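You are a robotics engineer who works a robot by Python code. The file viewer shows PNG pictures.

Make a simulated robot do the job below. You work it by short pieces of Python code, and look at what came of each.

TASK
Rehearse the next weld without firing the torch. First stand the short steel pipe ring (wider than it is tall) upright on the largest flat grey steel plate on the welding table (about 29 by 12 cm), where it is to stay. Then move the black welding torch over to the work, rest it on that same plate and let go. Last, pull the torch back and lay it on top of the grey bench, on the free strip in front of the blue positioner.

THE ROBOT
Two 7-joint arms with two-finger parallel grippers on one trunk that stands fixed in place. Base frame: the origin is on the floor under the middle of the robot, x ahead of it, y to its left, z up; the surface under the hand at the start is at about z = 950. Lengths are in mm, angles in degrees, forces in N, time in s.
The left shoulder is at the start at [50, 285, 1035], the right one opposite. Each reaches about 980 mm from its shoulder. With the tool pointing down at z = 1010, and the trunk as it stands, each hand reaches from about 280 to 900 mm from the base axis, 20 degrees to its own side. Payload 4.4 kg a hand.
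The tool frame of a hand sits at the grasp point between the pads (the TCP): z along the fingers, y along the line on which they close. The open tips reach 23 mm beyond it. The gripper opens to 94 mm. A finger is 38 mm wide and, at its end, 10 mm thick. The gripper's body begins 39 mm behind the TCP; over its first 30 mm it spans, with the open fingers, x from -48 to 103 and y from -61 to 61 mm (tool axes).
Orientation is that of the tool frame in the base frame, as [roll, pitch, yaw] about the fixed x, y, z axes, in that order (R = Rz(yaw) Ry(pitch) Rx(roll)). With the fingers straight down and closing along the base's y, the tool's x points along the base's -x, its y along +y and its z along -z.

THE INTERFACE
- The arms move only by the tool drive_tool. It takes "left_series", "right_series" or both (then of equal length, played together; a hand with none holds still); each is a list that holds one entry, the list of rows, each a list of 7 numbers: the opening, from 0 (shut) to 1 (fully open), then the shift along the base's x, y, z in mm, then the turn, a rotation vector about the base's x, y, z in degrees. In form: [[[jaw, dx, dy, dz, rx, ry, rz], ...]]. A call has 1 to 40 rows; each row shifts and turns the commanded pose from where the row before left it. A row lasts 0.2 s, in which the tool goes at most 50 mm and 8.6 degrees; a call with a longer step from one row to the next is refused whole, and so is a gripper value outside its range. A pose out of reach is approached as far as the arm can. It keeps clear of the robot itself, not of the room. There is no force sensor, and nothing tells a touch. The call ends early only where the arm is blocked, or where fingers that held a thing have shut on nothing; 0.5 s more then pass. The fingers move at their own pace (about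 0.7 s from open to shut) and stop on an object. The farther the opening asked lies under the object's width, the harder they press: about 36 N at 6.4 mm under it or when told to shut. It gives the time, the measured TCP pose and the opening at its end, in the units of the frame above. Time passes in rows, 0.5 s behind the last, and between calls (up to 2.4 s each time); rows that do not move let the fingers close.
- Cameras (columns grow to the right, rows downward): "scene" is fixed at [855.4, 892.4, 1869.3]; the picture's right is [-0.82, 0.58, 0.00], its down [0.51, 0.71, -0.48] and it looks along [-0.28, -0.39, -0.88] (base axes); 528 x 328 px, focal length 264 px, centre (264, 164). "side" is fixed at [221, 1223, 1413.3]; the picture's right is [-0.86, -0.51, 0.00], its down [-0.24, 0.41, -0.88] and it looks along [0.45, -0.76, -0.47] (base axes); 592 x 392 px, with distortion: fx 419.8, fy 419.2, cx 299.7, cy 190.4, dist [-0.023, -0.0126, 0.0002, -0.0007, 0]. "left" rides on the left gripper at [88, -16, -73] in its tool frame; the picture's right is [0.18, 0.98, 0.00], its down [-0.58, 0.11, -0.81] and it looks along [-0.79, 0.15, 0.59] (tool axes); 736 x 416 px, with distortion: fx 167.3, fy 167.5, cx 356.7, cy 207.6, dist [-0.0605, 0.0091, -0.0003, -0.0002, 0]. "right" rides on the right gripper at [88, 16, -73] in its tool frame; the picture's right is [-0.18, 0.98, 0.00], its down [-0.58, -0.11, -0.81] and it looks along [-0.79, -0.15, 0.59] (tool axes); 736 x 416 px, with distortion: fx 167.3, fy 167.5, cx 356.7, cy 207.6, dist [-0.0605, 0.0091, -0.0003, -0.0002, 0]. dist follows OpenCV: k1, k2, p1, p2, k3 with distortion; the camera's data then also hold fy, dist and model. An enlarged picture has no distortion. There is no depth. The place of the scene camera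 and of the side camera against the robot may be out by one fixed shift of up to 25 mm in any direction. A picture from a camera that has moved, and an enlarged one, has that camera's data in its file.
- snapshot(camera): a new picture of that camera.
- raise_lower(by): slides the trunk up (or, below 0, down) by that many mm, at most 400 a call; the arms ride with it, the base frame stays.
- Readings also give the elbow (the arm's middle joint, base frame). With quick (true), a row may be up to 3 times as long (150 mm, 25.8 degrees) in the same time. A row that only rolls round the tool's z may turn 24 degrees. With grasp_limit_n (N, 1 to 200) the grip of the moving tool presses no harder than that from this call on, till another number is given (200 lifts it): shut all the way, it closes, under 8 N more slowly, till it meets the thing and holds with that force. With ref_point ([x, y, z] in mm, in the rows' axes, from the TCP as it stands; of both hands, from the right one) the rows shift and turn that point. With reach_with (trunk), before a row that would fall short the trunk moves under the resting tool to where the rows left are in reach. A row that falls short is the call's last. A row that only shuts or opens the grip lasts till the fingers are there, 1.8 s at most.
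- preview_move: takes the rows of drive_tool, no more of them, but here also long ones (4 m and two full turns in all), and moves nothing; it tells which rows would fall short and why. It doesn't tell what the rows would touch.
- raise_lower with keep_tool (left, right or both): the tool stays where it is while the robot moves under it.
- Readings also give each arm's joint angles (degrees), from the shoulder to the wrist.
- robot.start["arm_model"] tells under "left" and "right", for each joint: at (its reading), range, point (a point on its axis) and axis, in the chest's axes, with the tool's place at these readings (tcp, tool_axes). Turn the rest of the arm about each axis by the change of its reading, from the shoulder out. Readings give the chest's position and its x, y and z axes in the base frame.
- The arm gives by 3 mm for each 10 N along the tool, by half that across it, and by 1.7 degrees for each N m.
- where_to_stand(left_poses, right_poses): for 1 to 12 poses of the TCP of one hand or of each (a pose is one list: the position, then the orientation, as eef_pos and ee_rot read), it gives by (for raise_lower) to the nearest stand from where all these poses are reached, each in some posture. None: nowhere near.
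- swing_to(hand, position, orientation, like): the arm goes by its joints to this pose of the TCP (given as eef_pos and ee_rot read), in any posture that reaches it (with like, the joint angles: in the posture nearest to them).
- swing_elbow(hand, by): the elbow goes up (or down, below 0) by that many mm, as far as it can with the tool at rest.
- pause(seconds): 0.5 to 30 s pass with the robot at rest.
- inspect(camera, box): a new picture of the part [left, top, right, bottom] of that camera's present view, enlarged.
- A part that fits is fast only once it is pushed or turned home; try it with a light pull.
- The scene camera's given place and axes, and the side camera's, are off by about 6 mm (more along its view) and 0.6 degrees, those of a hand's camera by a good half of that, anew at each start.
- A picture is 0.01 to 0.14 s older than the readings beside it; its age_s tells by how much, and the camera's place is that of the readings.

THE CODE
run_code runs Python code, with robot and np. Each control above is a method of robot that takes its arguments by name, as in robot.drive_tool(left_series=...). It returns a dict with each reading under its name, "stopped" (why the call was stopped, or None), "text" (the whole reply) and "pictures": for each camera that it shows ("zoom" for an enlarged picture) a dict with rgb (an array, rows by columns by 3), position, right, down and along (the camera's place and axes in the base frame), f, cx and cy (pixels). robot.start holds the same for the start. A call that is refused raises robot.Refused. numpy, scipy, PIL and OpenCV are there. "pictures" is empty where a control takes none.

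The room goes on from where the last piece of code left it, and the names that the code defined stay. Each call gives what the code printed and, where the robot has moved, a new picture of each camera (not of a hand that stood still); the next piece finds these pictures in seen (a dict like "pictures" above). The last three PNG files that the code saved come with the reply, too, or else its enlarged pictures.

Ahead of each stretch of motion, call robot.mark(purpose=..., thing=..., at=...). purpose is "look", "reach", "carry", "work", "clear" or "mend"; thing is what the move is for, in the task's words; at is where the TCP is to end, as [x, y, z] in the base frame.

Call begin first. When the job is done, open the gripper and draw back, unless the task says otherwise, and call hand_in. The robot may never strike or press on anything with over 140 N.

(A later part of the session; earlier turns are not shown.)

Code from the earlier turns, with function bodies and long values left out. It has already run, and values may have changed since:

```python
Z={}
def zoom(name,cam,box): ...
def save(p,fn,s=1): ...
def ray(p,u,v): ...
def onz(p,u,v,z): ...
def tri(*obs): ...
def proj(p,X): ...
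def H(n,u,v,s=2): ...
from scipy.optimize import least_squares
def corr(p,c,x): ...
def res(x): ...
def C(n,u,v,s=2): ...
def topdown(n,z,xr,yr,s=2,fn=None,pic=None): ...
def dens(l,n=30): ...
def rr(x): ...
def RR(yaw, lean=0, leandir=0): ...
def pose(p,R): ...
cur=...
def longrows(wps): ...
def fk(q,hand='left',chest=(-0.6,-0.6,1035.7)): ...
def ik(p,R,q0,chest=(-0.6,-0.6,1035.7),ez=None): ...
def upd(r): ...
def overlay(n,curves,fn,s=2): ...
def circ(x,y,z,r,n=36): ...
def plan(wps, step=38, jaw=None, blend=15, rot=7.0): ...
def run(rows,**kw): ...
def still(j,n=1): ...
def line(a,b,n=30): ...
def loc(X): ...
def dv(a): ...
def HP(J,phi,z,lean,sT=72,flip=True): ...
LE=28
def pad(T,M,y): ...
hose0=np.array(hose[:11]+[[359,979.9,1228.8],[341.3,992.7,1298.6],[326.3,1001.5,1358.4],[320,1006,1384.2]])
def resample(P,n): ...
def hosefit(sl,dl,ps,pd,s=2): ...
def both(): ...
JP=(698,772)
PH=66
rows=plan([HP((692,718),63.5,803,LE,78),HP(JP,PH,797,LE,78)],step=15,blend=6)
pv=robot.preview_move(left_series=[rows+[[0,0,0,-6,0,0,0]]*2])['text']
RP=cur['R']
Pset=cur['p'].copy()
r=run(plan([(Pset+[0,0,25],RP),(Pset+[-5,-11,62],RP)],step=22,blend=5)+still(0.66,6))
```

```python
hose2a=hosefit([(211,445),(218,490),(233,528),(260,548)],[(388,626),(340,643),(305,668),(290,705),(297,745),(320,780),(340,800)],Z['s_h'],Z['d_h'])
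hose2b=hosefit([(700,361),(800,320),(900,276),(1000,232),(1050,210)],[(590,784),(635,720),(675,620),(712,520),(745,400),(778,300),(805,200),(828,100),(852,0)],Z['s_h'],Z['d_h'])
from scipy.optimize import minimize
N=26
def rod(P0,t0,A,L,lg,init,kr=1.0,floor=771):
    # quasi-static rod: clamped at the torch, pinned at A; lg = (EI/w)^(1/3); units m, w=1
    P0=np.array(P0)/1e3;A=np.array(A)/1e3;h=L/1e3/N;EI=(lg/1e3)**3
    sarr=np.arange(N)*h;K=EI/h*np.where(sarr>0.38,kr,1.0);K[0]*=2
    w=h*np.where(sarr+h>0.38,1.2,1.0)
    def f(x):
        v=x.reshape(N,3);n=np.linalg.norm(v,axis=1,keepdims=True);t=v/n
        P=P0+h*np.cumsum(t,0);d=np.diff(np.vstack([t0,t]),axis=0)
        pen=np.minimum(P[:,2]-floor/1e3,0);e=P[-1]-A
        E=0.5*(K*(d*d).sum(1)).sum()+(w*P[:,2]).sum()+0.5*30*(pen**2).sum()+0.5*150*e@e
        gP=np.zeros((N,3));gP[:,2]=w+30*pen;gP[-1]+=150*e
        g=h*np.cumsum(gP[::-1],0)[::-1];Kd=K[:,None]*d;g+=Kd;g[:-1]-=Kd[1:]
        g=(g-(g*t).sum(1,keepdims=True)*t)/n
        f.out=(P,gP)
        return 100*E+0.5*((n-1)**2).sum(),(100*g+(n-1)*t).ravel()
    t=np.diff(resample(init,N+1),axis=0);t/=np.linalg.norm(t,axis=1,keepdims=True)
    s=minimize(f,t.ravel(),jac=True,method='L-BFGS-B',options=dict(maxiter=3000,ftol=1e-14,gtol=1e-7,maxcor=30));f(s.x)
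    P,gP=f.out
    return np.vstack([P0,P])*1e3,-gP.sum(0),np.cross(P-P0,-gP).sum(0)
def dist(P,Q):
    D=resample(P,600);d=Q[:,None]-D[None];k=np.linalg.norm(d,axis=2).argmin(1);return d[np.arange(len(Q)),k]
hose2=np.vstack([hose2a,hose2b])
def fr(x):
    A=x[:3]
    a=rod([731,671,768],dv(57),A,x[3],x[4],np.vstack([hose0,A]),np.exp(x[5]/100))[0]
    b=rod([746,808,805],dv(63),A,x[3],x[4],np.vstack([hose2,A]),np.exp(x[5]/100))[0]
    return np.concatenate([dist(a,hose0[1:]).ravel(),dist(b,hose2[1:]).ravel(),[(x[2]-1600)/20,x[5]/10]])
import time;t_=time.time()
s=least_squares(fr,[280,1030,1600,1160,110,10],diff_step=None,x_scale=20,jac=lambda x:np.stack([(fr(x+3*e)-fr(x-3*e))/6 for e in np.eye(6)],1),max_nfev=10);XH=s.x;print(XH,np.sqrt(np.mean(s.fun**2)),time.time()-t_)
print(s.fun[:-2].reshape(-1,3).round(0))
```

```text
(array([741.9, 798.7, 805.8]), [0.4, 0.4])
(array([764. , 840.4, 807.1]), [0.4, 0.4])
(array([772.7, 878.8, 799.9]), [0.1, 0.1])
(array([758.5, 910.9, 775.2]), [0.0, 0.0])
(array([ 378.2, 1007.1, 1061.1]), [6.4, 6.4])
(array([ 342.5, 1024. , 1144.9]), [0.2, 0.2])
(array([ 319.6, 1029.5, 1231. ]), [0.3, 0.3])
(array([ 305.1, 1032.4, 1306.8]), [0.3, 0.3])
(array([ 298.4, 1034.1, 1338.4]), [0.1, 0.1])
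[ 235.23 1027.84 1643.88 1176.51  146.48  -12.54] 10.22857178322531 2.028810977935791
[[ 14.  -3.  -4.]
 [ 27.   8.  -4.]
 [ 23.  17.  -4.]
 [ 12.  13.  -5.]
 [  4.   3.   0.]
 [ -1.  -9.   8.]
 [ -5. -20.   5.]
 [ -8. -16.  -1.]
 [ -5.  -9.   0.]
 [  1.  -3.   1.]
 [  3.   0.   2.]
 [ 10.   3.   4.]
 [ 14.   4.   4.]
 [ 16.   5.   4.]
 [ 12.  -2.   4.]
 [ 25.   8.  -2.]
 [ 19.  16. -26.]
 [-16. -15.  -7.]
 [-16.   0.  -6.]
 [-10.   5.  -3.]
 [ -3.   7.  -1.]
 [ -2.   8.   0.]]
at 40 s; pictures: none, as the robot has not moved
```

```python
def boxd(P,lo,hi): return np.linalg.norm(np.maximum(0,np.maximum(np.array(lo)-P,P-np.array(hi))),axis=1).min()-19
def evalpath(path,lg,n=14):
    init=np.vstack([hose2,XH[:3]]);Q=np.array(path,float)
    s=np.concatenate([[0],np.cumsum(np.linalg.norm(np.diff(Q[:,:3],axis=0),axis=1))])
    for t in np.linspace(0,s[-1],n):
        x,y,z,phi=[np.interp(t,s,c) for c in Q.T]
        P,F,Mo=rod(np.array([x,y,z-14])+120*dv(phi),dv(phi),XH[:3],XH[3],lg,init);init=P;D=resample(P,300)
        print(np.round([x,y,z,phi]),'ring %d tees %d clamp %d fix %d bench %d'%(boxd(D,[544,749,750],[608,813,796]),boxd(D,[473,795,750],[533,950,799]),boxd(D,[350,640,750],[395,730,920]),boxd(D,[570,995,750],[700,1100,880]),boxd(D,[493,0,900],[900,300,949])),'low',D[D[:,2].argmin()].round(0),'F',F,'M',(Mo*100).round(1))
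path=[(697,771,800,66),(700,720,900,66),(695,660,1060,68),(670,500,1100,78),(625,280,1060,95),(605,175,1020,100),(605,175,982,100)]
for lg in (100,146): evalpath(path,lg);print()
```

```text
[697. 771. 800.  66.] ring 134 tees 40 clamp 270 fix -19 bench 572 low [674. 979. 770.] F [-0.18  0.01 -0.11] M [-0.6  0.3  2.1]
[699. 742. 857.  66.] ring 133 tees 27 clamp 257 fix -6 bench 535 low [639. 966. 799.] F [-0.17  0.02 -0.16] M [-1.   0.5  1.9]
[700. 715. 914.  66.] ring 118 tees 30 clamp 244 fix 12 bench 505 low [610. 952. 829.] F [-0.16  0.03 -0.2 ] M [-1.3  0.6  1.7]
[698. 692. 974.  67.] ring 112 tees 47 clamp 233 fix 30 bench 483 low [576. 942. 857.] F [-0.15  0.04 -0.23] M [-1.6  0.7  1.5]
[ 696.  670. 1034.   68.] ring 116 tees 70 clamp 220 fix 47 bench 466 low [589. 919. 885.] F [-0.14  0.04 -0.27] M [-1.8  0.7  1.3]
[ 690.  625. 1069.   70.] ring 110 tees 85 clamp 197 fix 79 bench 431 low [550. 900. 902.] F [-0.13  0.05 -0.29] M [-1.8  0.7  1.2]
[ 680.  564. 1084.   74.] ring 105 tees 95 clamp 165 fix 118 bench 379 low [543. 858. 913.] F [-0.13  0.07 -0.3 ] M [-1.8  0.5  1.1]
[ 670.  503. 1099.   78.] ring 112 tees 108 clamp 132 fix 157 bench 328 low [533. 817. 927.] F [-0.13  0.09 -0.3 ] M [-1.8  0.4  1.1]
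[ 658.  441. 1089.   83.] ring 117 tees 113 clamp 98 fix 192 bench 270 low [516. 776. 930.] F [-0.13  0.11 -0.3 ] M [-1.7  0.2  1. ]
[ 645.  380. 1078.   87.] ring 127 tees 126 clamp 66 fix 227 bench 211 low [502. 732. 936.] F [-0.13  0.14 -0.29] M [-1.6  0.1  0.9]
[ 633.  318. 1067.   92.] ring 152 tees 150 clamp 46 fix 262 bench 153 low [486. 688. 945.] F [-0.13  0.18 -0.28] M [-1.4 -0.1  0.7]
[ 621.  258. 1051.   96.] ring 185 tees 183 clamp 49 fix 299 bench 98 low [495. 605. 954.] F [-0.14  0.23 -0.26] M [-1.2 -0.1  0.6]
[ 610.  199. 1029.   99.] ring 222 tees 221 clamp 59 fix 337 bench 49 low [502. 520. 964.] F [-0.16  0.3  -0.22] M [-0.9 -0.1  0.5]
[605. 175. 982. 100.] ring 235 tees 238 clamp 63 fix 356 bench -1 low [516. 459. 947.] F [-0.18  0.36 -0.16] M [-0.6 -0.1  0.5]

[697. 771. 800.  66.] ring 134 tees 93 clamp 309 fix -19 bench 572 low [733. 967. 784.] F [-0.2  -0.03 -0.14] M [-0.5  0.2  4.2]
[699. 742. 857.  66.] ring 133 tees 84 clamp 299 fix -19 bench 535 low [672. 998. 824.] F [-0.17 -0.02 -0.18] M [-1.3  0.6  3.9]
[700. 715. 914.  66.] ring 156 tees 81 clamp 288 fix -19 bench 505 low [641. 990. 855.] F [-0.16 -0.01 -0.22] M [-2.   0.9  3.5]
[698. 692. 974.  67.] ring 162 tees 86 clamp 276 fix -12 bench 483 low [605. 984. 883.] F [-0.14  0.   -0.26] M [-2.6  1.1  3.1]
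[ 696.  670. 1034.   68.] ring 166 tees 101 clamp 264 fix 16 bench 466 low [575. 975. 910.] F [-0.13  0.01 -0.29] M [-3.   1.3  2.8]
[ 690.  625. 1069.   70.] ring 154 tees 110 clamp 240 fix 49 bench 431 low [573. 940. 926.] F [-0.12  0.02 -0.31] M [-3.3  1.2  2.5]
[ 680.  564. 1084.   74.] ring 139 tees 118 clamp 205 fix 88 bench 379 low [565. 894. 936.] F [-0.11  0.04 -0.32] M [-3.3  0.9  2.2]
[ 670.  503. 1099.   78.] ring 136 tees 129 clamp 169 fix 130 bench 328 low [520. 871. 948.] F [-0.11  0.05 -0.34] M [-3.3  0.7  2. ]
[ 658.  441. 1089.   83.] ring 134 tees 131 clamp 130 fix 169 bench 270 low [537. 801. 949.] F [-0.11  0.08 -0.33] M [-3.2  0.4  1.8]
[ 645.  380. 1078.   87.] ring 139 tees 136 clamp 93 fix 208 bench 211 low [517. 754. 952.] F [-0.11  0.1  -0.32] M [-2.9  0.1  1.6]
[ 633.  318. 1067.   92.] ring 155 tees 153 clamp 64 fix 248 bench 153 low [500. 702. 959.] F [-0.12  0.14 -0.31] M [-2.6 -0.1  1.4]
[ 621.  258. 1051.   96.] ring 185 tees 182 clamp 58 fix 288 bench 98 low [483. 652. 967.] F [-0.13  0.19 -0.29] M [-2.2 -0.2  1.2]
[ 610.  199. 1029.   99.] ring 220 tees 219 clamp 67 fix 329 bench 49 low [490. 564. 973.] F [-0.15  0.26 -0.25] M [-1.7 -0.3  1. ]
[605. 175. 982. 100.] ring 233 tees 235 clamp 67 fix 350 bench 0 low [523. 462. 954.] F [-0.17  0.34 -0.18] M [-1.  -0.2  1. ]
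at 40 s; pictures: none, as the robot has not moved
```

```python
robot.mark(purpose='reach',thing='black welding torch',at=[float(v) for v in Pset])
Pg=Pset+[0.7,0,-1]
r=run(plan([(Pg+[0,0,30],RP),(Pg,RP)],step=20,blend=5))
zoom('l_h7','left',[260,60,460,250])
save(np.vstack([Z['l_h5']['rgb'],Z['l_h7']['rgb']]),'a.png',1.3)
```

```text
t: 41.9
left_eef_pos: [730.7, 842.3, 786.3]
left_ee_rot: [179.9, -27.9, 66.1]
left_finger_gap: 61.9
left_joint angles: [83.5, 42.7, -109.9, 13.3, 94.1, -58.0, -137.7]
left_elbow: [367.9, 555.1, 989.7]
left joints allow a turn about the tool's z of: [30.0, -310.0]
trunk travel left (down, up): [-115.0, 449.0]
chest position: [1.2, -0.5, 1034.0]
stopped: None | aim [729.43 842.26 786.  ] [180. -28.  66.]
at 42 s; pictures: scene, left, side, a.png
```

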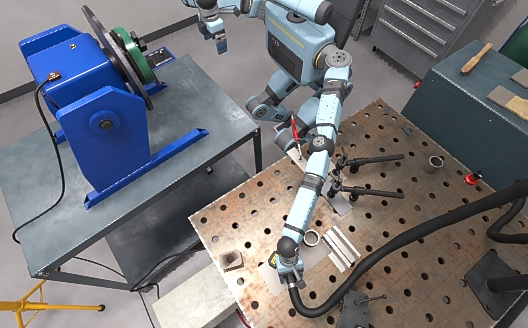

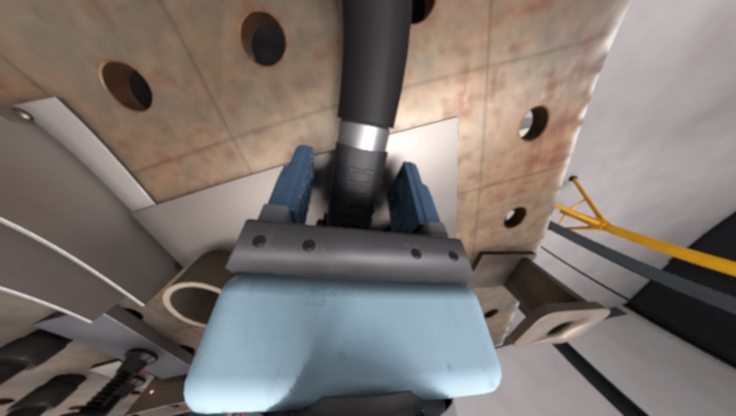

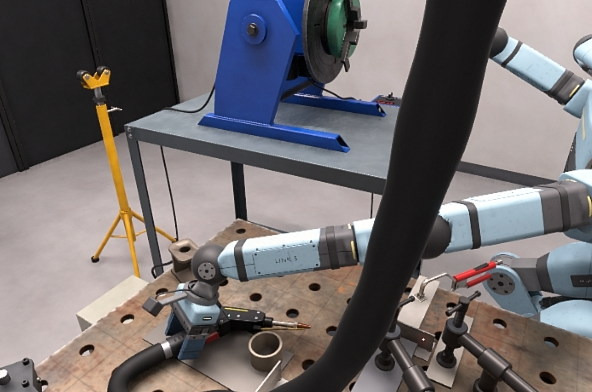

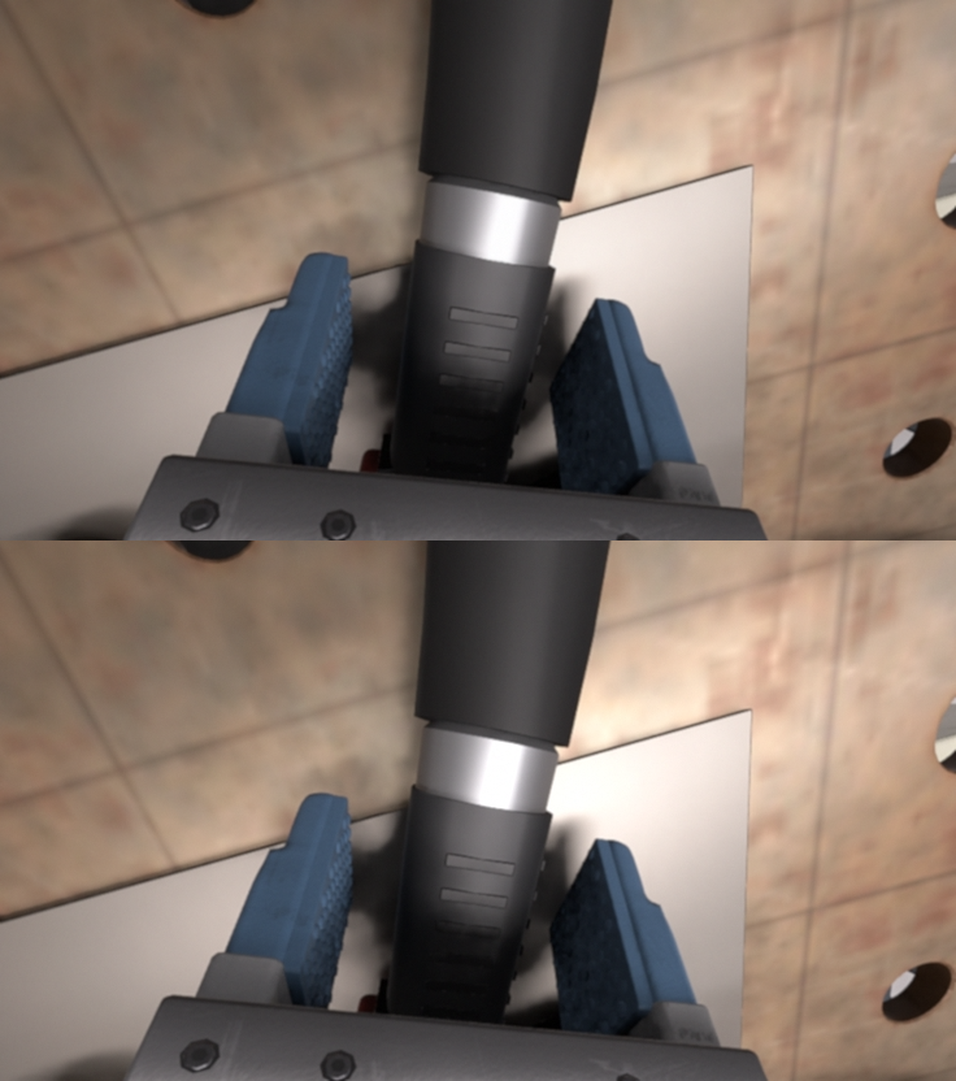

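```python
def HW(x,y,z,phi): return HP((x,y),phi,z,LE,78)
full=[HW(697,769,812,66),HW(700,715,905,66),HW(695,660,1060,68),HW(670,500,1095,79),HW(628,280,1060,98),HW(608,178,1015,105),HW(608,178,981,105)]
print(robot.preview_move(left_series=[longrows(full)])['text'])
r=run(still(0))
zoom('l_h8','left',[260,60,460,250])
robot.mark(purpose='carry',thing='black welding torch',at=[float(v) for v in full[-1][0]])
if 33<r['left_finger_gap']<36:
    r=run(plan(full[:2],step=18,blend=8))
    both()
    save(np.vstack([Z['l_h8']['rgb'],zoom('l_h9','left',[260,60,460,250])['rgb']]),'c.png',1.3)
```

```text
every row is in reach
t: 42.9
left_eef_pos: [730.5, 842.4, 786.1]
left_ee_rot: [-179.9, -27.9, 65.8]
left_finger_gap: 34.7
left_joint angles: [83.6, 42.8, -109.9, 13.4, 94.0, -58.0, -137.8]
left_elbow: [367.9, 555.1, 989.7]
left joints allow a turn about the tool's z of: [30.0, -310.0]
trunk travel left (down, up): [-115.0, 449.0]
chest position: [1.2, -0.5, 1034.0]
stopped: None | aim [729.43 842.26 786.  ] [180. -28.  66.]
t: 46.4
left_eef_pos: [732.2, 786.4, 903.4]
left_ee_rot: [-179.8, -28.0, 66.0]
left_finger_gap: 34.7
left_joint angles: [101.8, 52.4, -116.1, 41.8, 83.4, -68.5, -121.4]
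left_elbow: [316.8, 607.1, 1083.7]
left joints allow a turn about the tool's z of: [50.0, -290.0]
trunk travel left (down, up): [-115.0, 449.0]
chest position: [0.5, 1.8, 1034.6]
stopped: None | aim [731.73 786.26 905.  ] [180. -28.  66.]
at 47 s; pictures: scene, left, side, a.png, b.png, c.png
```

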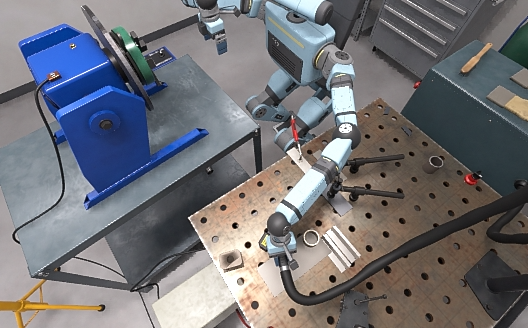

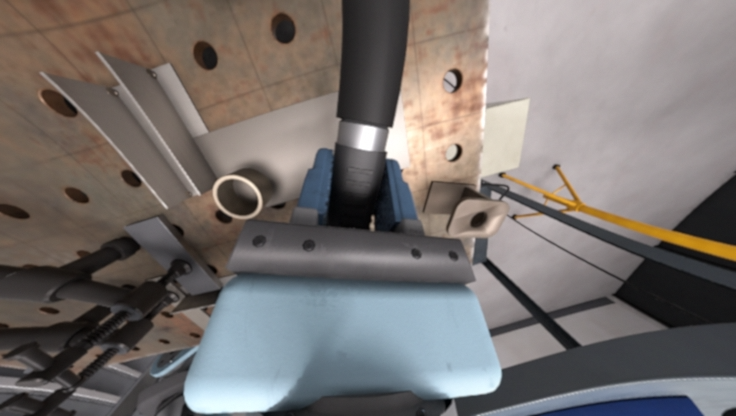

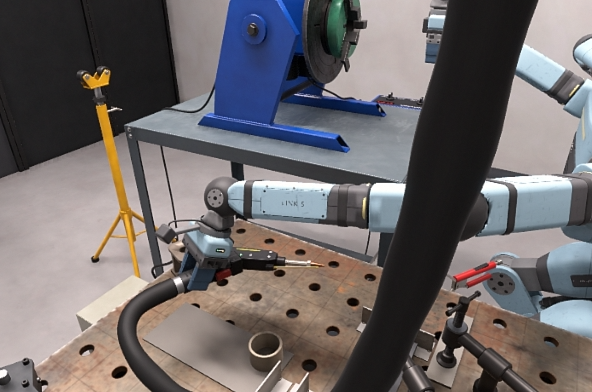

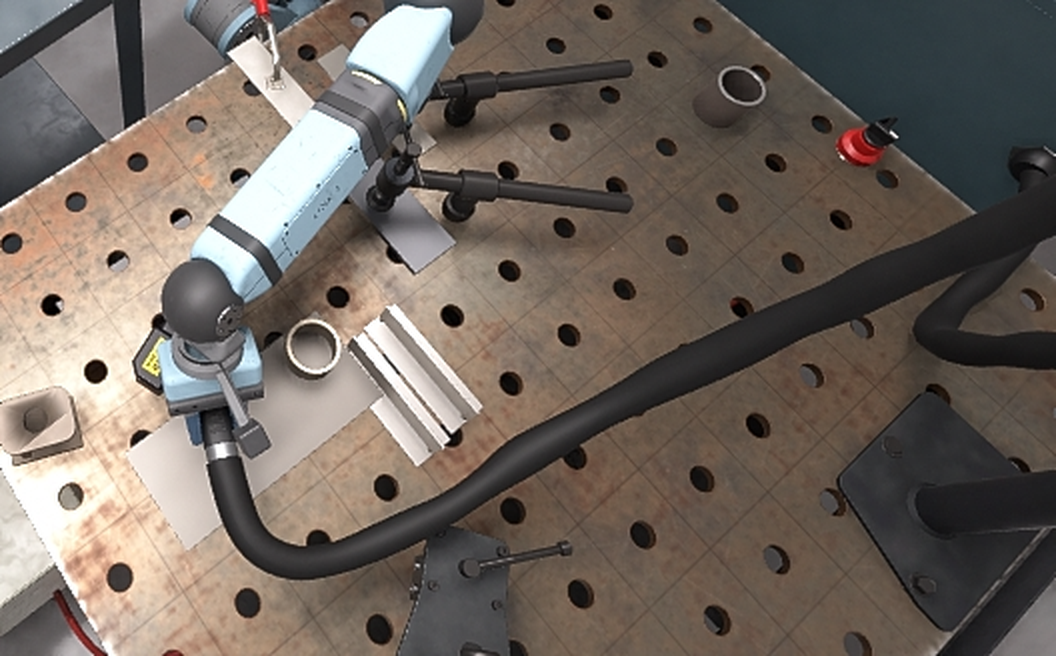

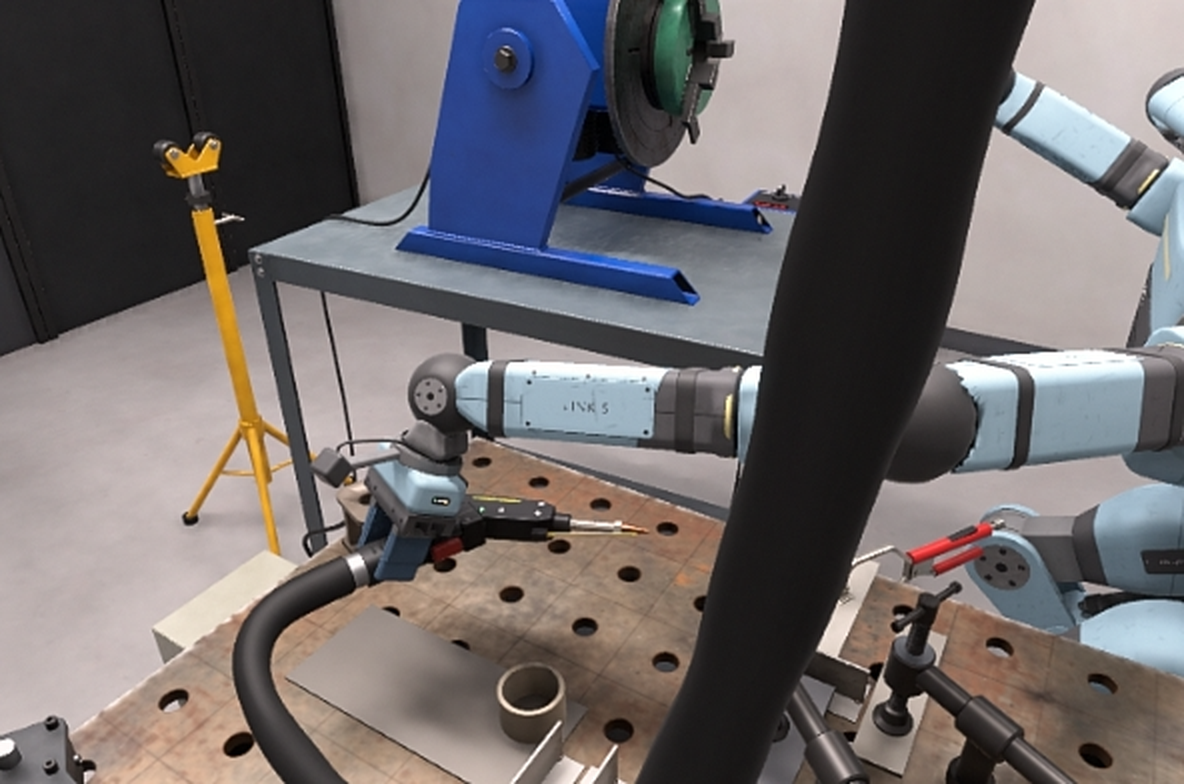

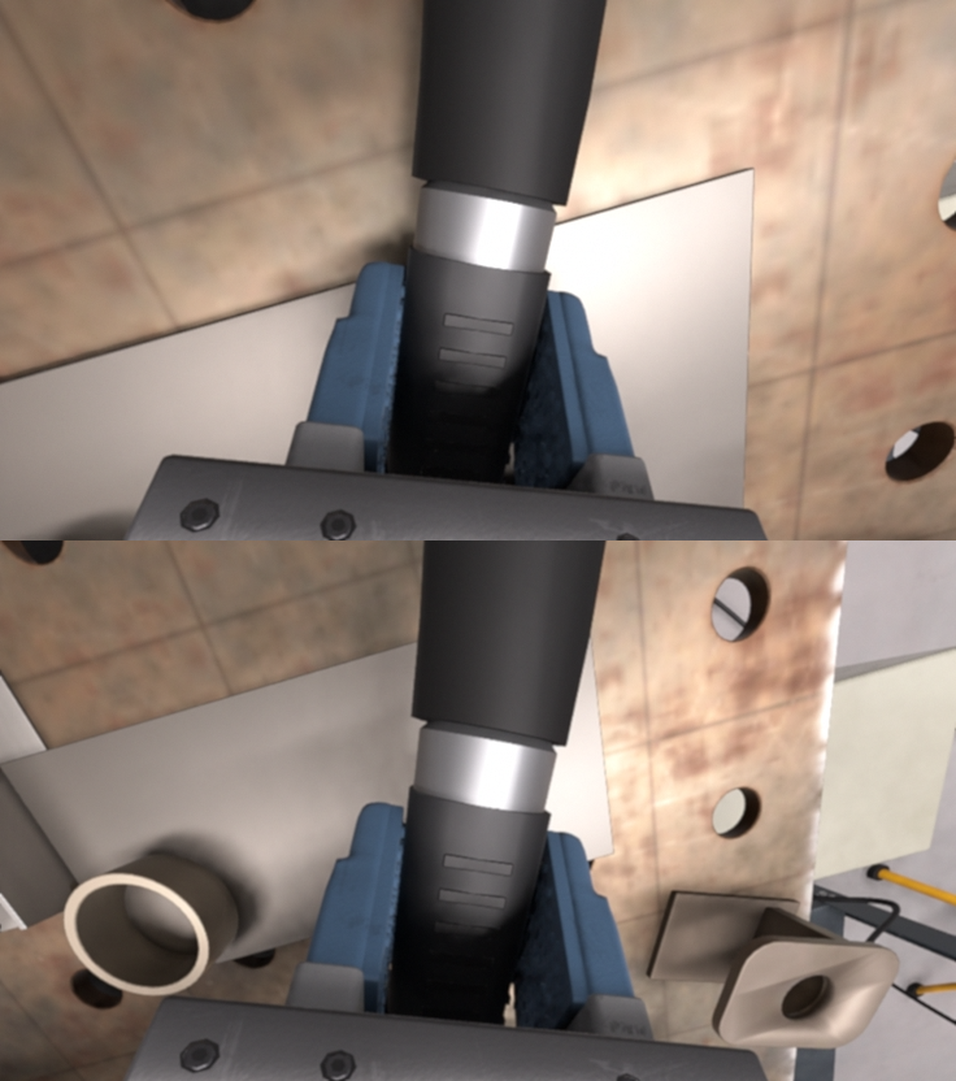

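```python
r=run(plan([HW(695,655,1060,68),HW(665,480,1092,80)],step=27,blend=35))
both()
save(np.vstack([Z['l_h8']['rgb'],zoom('l_h9','left',[260,60,460,250])['rgb']]),'c.png',1.3)
```

```text
t: 51.5
left_eef_pos: [678.4, 555.6, 1091.1]
left_ee_rot: [-180.0, -28.2, 79.9]
left_finger_gap: 34.7
left_joint angles: [124.7, 50.8, -117.6, 74.9, 82.2, -99.8, -84.0]
left_elbow: [285.8, 600.3, 1188.0]
left joints allow a turn about the tool's z of: [80.0, -250.0]
trunk travel left (down, up): [-115.0, 449.0]
chest position: [0.3, 0.3, 1036.8]
stopped: None | aim [ 678.54  556.82 1092.  ] [180. -28.  80.]
at 52 s; pictures: scene, left, side, a.png, b.png, c.png
```

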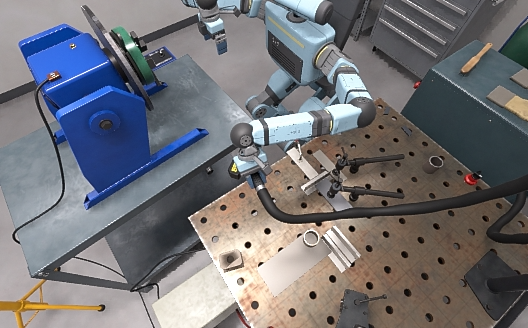

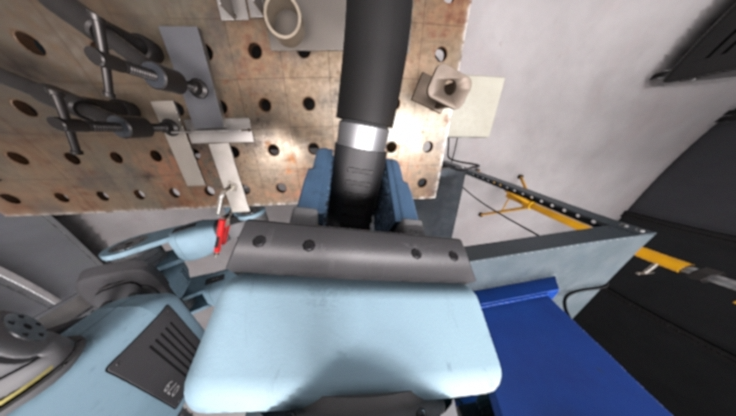

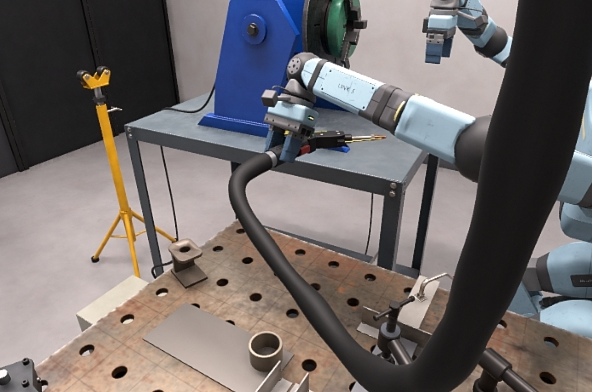

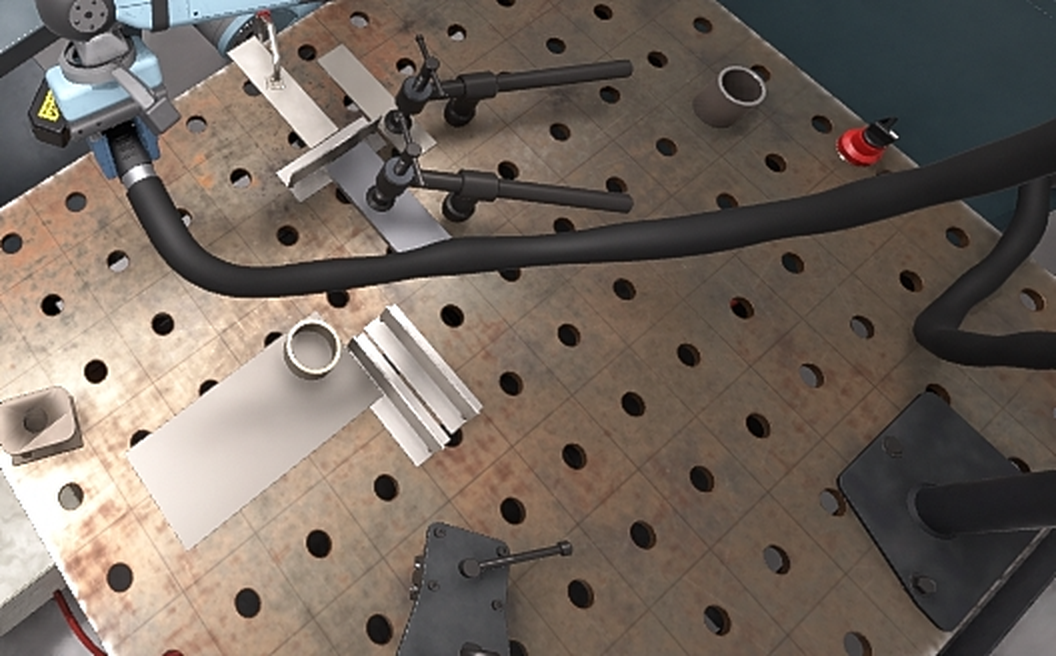

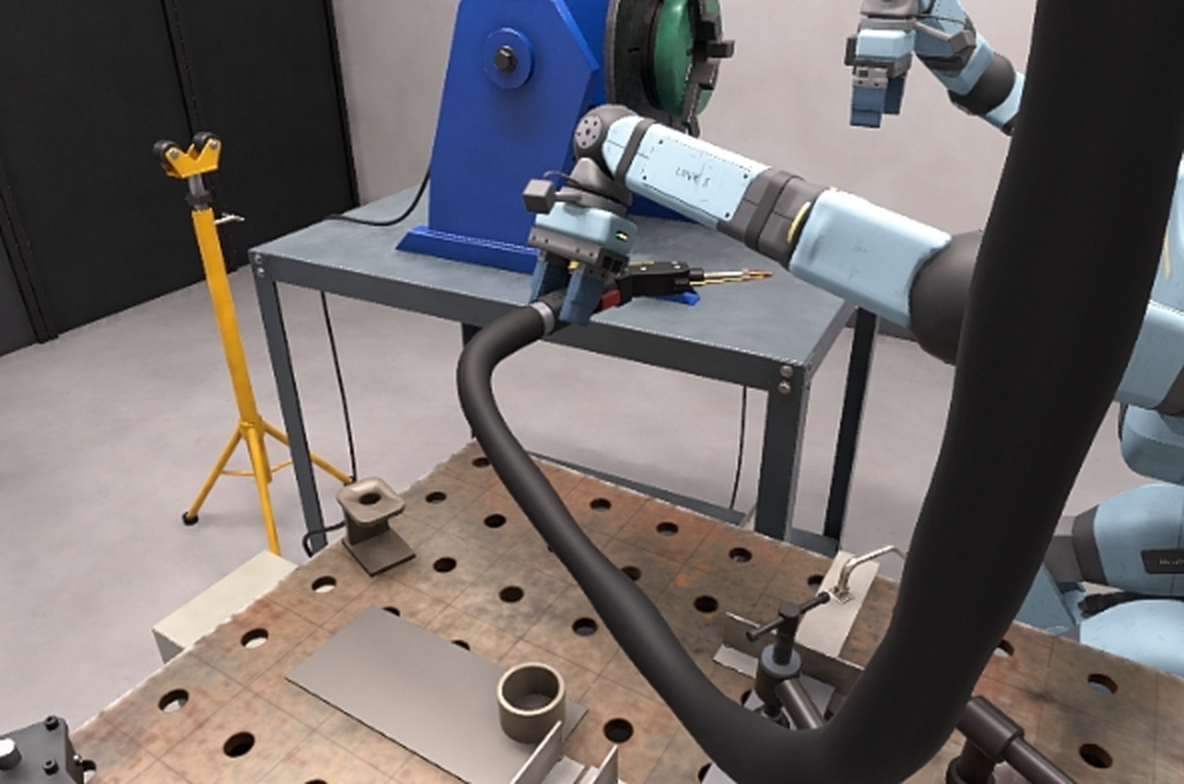

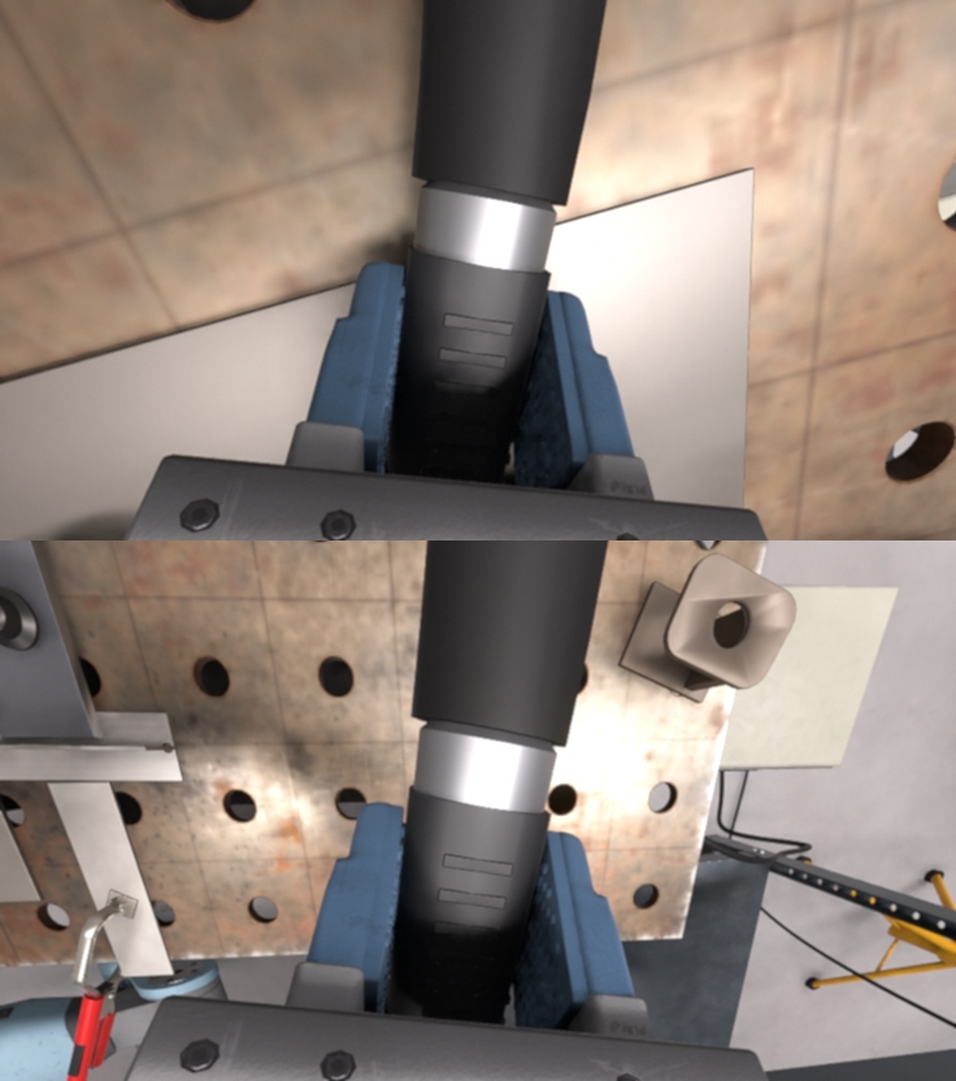

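```python
hose3=hosefit([(138,174),(165,228),(200,266),(250,282),(320,276),(400,265),(480,255),(560,249),(640,241),(720,231),(800,217),(900,195),(1000,168)],[(545,317),(500,336),(476,368),(485,420),(530,495),(580,560),(640,630),(690,705),(750,760),(810,770),(870,745),(930,670),(975,570),(1015,470),(1050,350),(1075,230),(1105,100),(1120,0)],Z['s_h'],Z['d_h'])
def fr(x):
    A=x[:3]
    a=rod([731,671,768],dv(57),A,x[3],x[4],np.vstack([hose0,A]),np.exp(x[5]/100))[0]
    b=rod([686,598,1077],dv(80),A,x[3],x[4],np.vstack([hose3,A]),np.exp(x[5]/100))[0]
    return np.concatenate([0.5*dist(a,hose0[1:]).ravel(),dist(b,hose3[1:]).ravel(),[(x[2]-1600)/30,x[5]/10]])
s=least_squares(fr,XH,x_scale=20,jac=lambda x:np.stack([(fr(x+3*e)-fr(x-3*e))/6 for e in np.eye(6)],1),max_nfev=15);XH=s.x;print(XH,np.sqrt(np.mean(s.fun**2)))
hose2=hose3
evalpath([(665,480,1092,80),(640,300,1085,95),(612,190,1040,103),(608,178,1000,104),(608,178,981,104)],XH[4],10)
print('chuck jaw',tri(C('s_b2',250,72),C('d_h',733,48)))
```

```text
(array([ 684.2,  585.8, 1077.3]), [0.6, 0.6])
(array([ 695.4,  645.4, 1075.7]), [0.4, 0.4])
(array([ 687.7,  690.1, 1063.5]), [0.0, 0.0])
(array([ 653.7,  724.4, 1040.8]), [0.0, 0.0])
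(array([577.1, 749. , 982.4]), [0.1, 0.1])
(array([496.7, 785.4, 964.9]), [0.2, 0.2])
(array([404.9, 823.1, 930.7]), [0.0, 0.0])
(array([346.9, 868.6, 960.3]), [0.2, 0.2])
(array([ 308.7,  909.7, 1015.3]), [0.2, 0.2])
(array([ 279.7,  944.1, 1073.8]), [0.1, 0.1])
(array([ 257.9,  971.1, 1133.9]), [0.2, 0.2])
(array([ 243.1,  995.8, 1210.7]), [0.3, 0.3])
(array([ 236.8, 1012.4, 1282.9]), [0.1, 0.1])
[ 141.51 1036.09 1673.43 1234.26  132.73  -92.98] 16.502852948172976
[ 665.  480. 1092.   80.] ring 135 tees 128 clamp 120 fix 174 bench 305 low [506. 821. 947.] F [-0.16  0.09 -0.32] M [-2.7  0.5  2.1]
[ 659.  440. 1090.   83.] ring 140 tees 132 clamp 95 fix 201 bench 269 low [496. 792. 950.] F [-0.16  0.11 -0.32] M [-2.6  0.3  1.9]
[ 654.  400. 1089.   87.] ring 146 tees 140 clamp 72 fix 229 bench 234 low [486. 761. 955.] F [-0.16  0.13 -0.32] M [-2.5  0.1  1.8]
[ 648.  360. 1087.   90.] ring 159 tees 152 clamp 54 fix 256 bench 199 low [477. 730. 961.] F [-0.16  0.15 -0.32] M [-2.4 -0.   1.6]
[ 643.  319. 1086.   93.] ring 176 tees 169 clamp 46 fix 283 bench 166 low [470. 696. 969.] F [-0.17  0.17 -0.31] M [-2.3 -0.1  1.5]
[ 635.  281. 1077.   96.] ring 194 tees 188 clamp 47 fix 308 bench 133 low [459. 665. 973.] F [-0.17  0.2  -0.3 ] M [-2.1 -0.2  1.3]
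[ 626.  245. 1062.   99.] ring 214 tees 208 clamp 49 fix 332 bench 98 low [474. 600. 976.] F [-0.18  0.23 -0.29] M [-1.8 -0.3  1.2]
[ 617.  208. 1047.  102.] ring 237 tees 231 clamp 53 fix 358 bench 69 low [461. 570. 978.] F [-0.19  0.28 -0.26] M [-1.6 -0.3  1. ]
[ 610.  184. 1021.  103.] ring 251 tees 246 clamp 56 fix 375 bench 38 low [475. 511. 972.] F [-0.2   0.32 -0.23] M [-1.2 -0.3  0.9]
[608. 178. 981. 104.] ring 251 tees 248 clamp 53 fix 381 bench -1 low [497. 464. 951.] F [-0.23  0.36 -0.17] M [-0.8 -0.2  0.9]
chuck jaw (array([ 746.1,  -17.3, 1271. ]), [1.0, 1.0])
at 52 s; pictures: none, as the robot has not moved
```

```python
rows=plan([HW(652,370,1128,90),HW(622,215,1095,103),HW(610,178,1040,106),HW(610,178,1000,106)],step=27,blend=22)
pv=robot.preview_move(left_series=[rows])['text'];print(pv,len(rows))
if pv.startswith('every'):
    r=run(rows)
    save(zoom('s_f1','scene',[150,60,420,230]),'a.png',2)
    save(zoom('d_f1','side',[280,70,460,220]),'b.png',2)
    save(np.vstack([Z['l_h8']['rgb'],zoom('l_h9','left',[260,60,460,250])['rgb']]),'c.png',1.3)
```

```text
every row is in reach 18
t: 55.9
left_eef_pos: [587.9, 252.3, 1001.6]
left_ee_rot: [-179.6, -28.3, 105.5]
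left_finger_gap: 34.7
left_joint angles: [123.4, 30.6, -121.1, 96.1, 108.3, -102.7, -20.2]
left_elbow: [366.2, 485.3, 1231.5]
left joints allow a turn about the tool's z of: [150.0, -200.0]
trunk travel left (down, up): [-115.0, 449.0]
chest position: [0.2, -0.0, 1037.0]
stopped: None | aim [ 588.5   252.98 1000.  ] [180. -28. 106.]
at 56 s; pictures: scene, left, side, a.png, b.png, c.png
```

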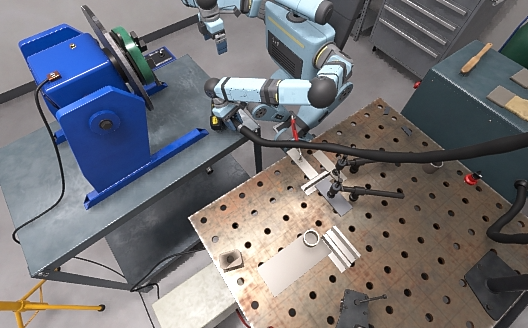

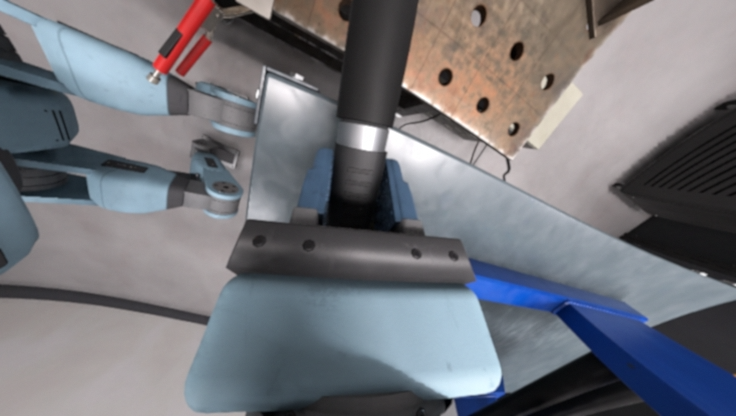

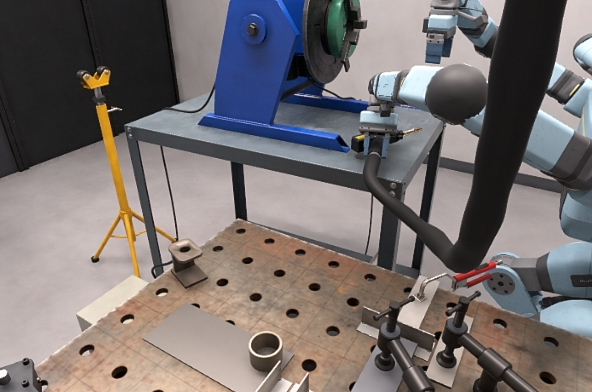

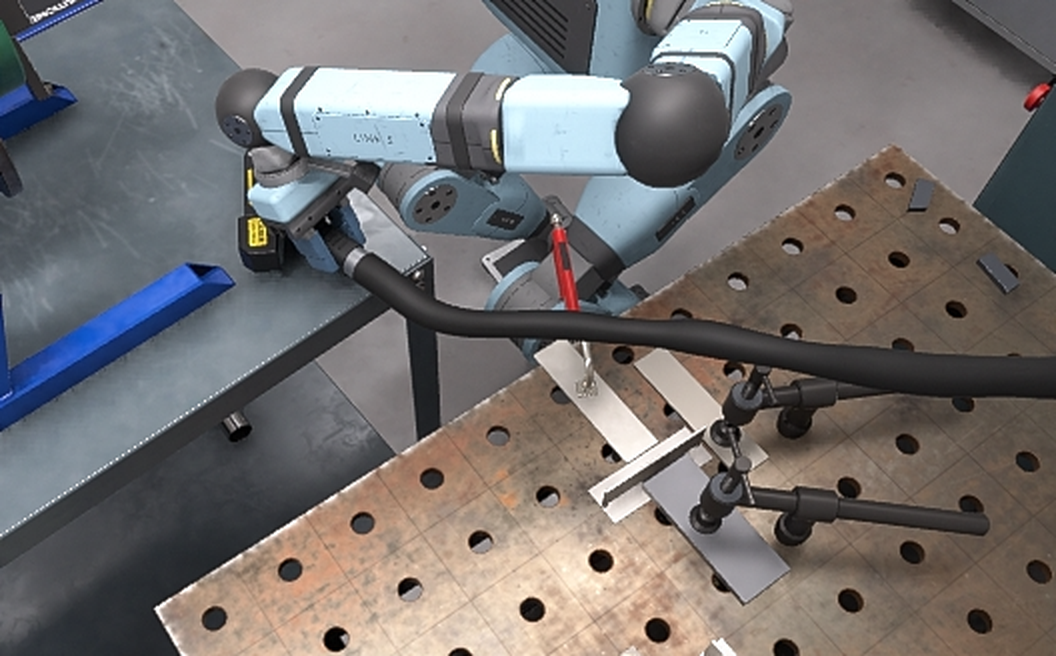

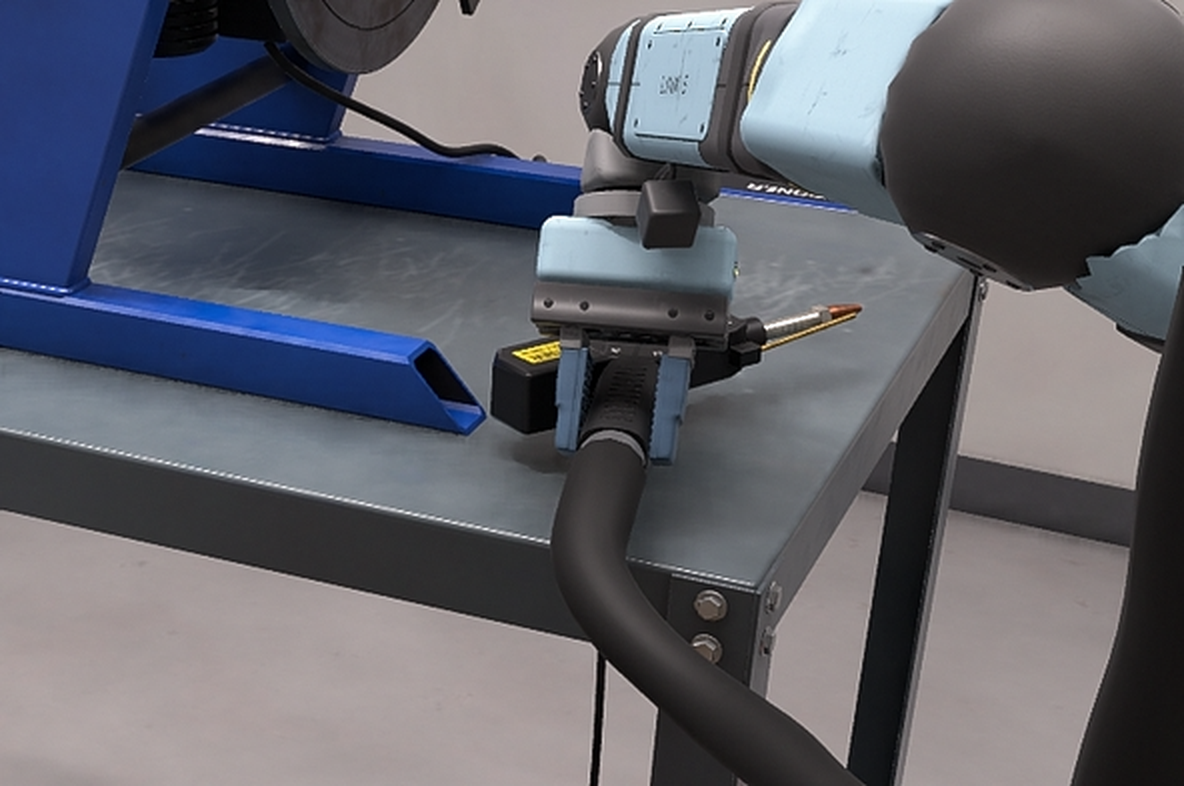

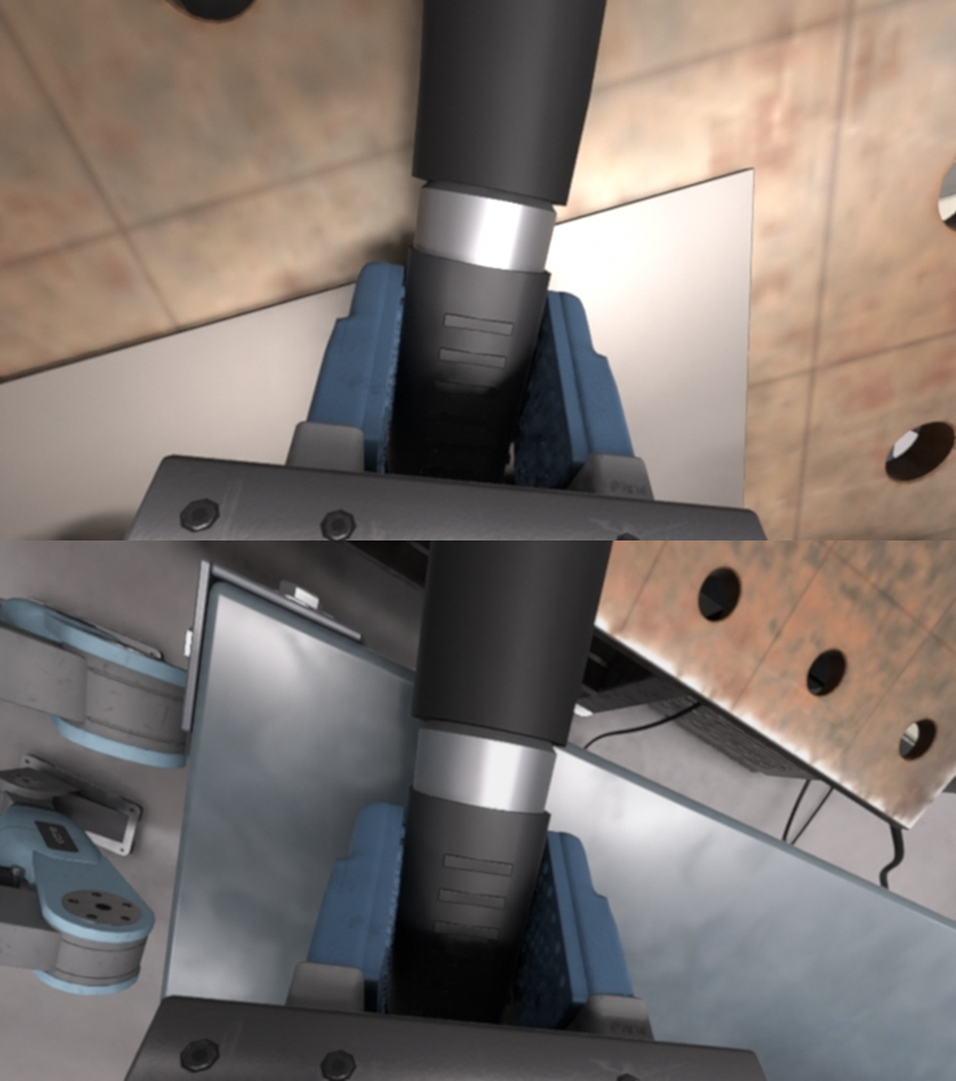

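```python
r=run(plan([HW(608,163,992,107),HW(608,162,980,107)],step=8,blend=3))
zoom('l_ha','left',[260,60,460,250]);zoom('d_f2','side',[330,100,430,180])
save(Z['d_f2'],'b.png',2)
```

```text
t: 58.2
left_eef_pos: [585.1, 235.6, 980.7]
left_ee_rot: [179.7, -28.1, 107.1]
left_finger_gap: 34.7
left_joint angles: [121.4, 29.2, -120.7, 96.5, 108.2, -101.2, -16.5]
left_elbow: [374.3, 477.7, 1221.8]
left joints allow a turn about the tool's z of: [150.0, -190.0]
trunk travel left (down, up): [-115.0, 449.0]
chest position: [0.0, -0.0, 1037.1]
stopped: None | aim [585.2  236.59 980.  ] [180. -28. 107.]
at 58 s; pictures: scene, left, side, b.png
```

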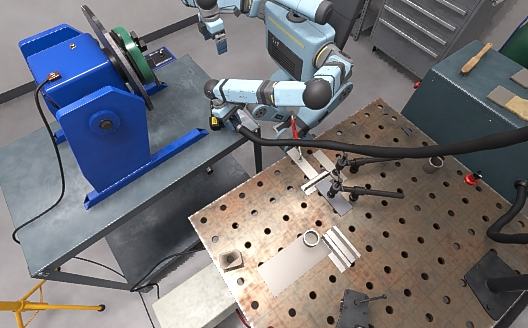

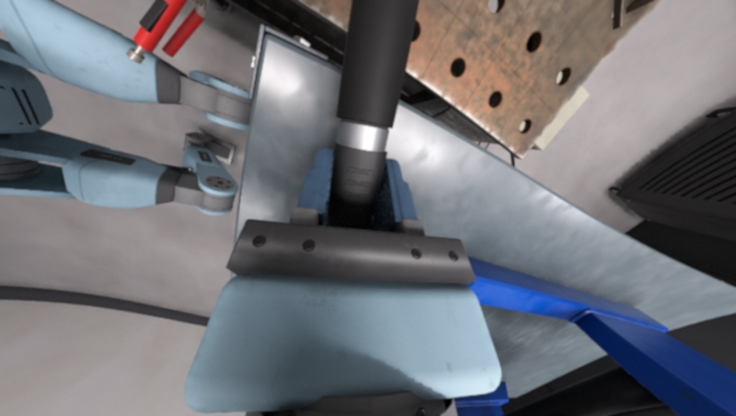

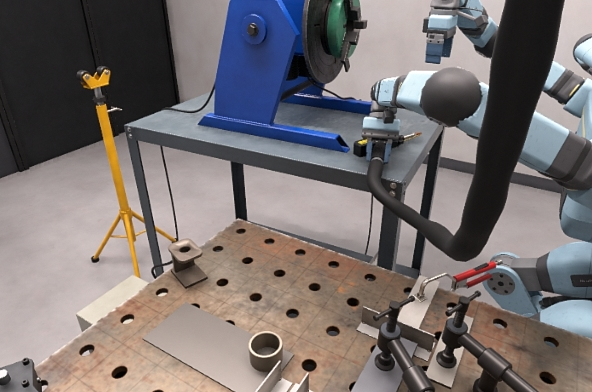

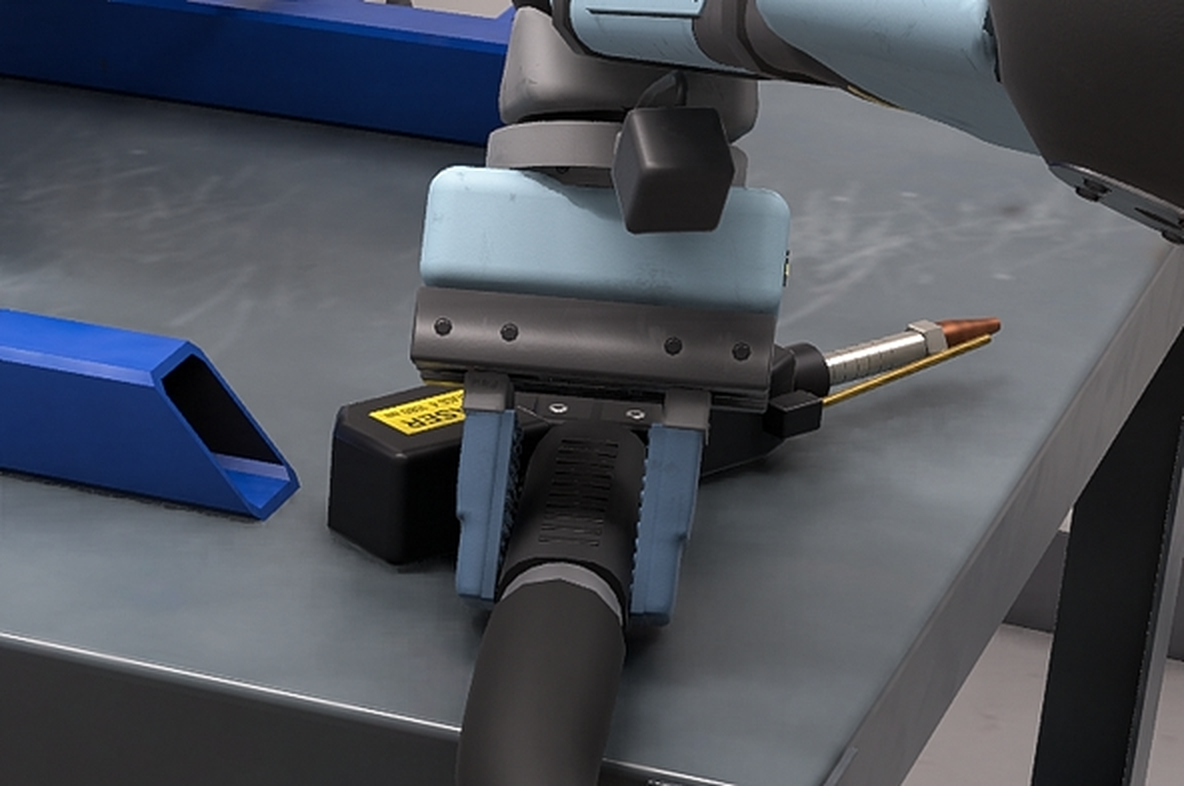

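```python
robot.mark(purpose='clear',thing='black welding torch',at=[570,250,1110])
r=run(still(0.44,3))
save(np.vstack([Z['l_ha']['rgb'],zoom('l_hb','left',[260,60,460,250])['rgb']]),'a.png',1.3)
save(np.vstack([Z['d_f2']['rgb'],zoom('d_f3','side',[330,100,430,180])['rgb']]),'b.png',1.6)
```

```text
t: 59.8
left_eef_pos: [585.0, 236.2, 979.1]
left_ee_rot: [179.7, -28.1, 107.0]
left_finger_gap: 41.7
left_joint angles: [121.3, 29.3, -120.8, 96.6, 108.0, -101.2, -16.4]
left_elbow: [378.7, 474.4, 1220.9]
left joints allow a turn about the tool's z of: [150.0, -190.0]
trunk travel left (down, up): [-115.0, 449.0]
chest position: [-0.3, 0.1, 1037.1]
stopped: None | aim [585.2  236.59 980.  ] [180. -28. 107.]
at 60 s; pictures: scene, left, side, a.png, b.png
```

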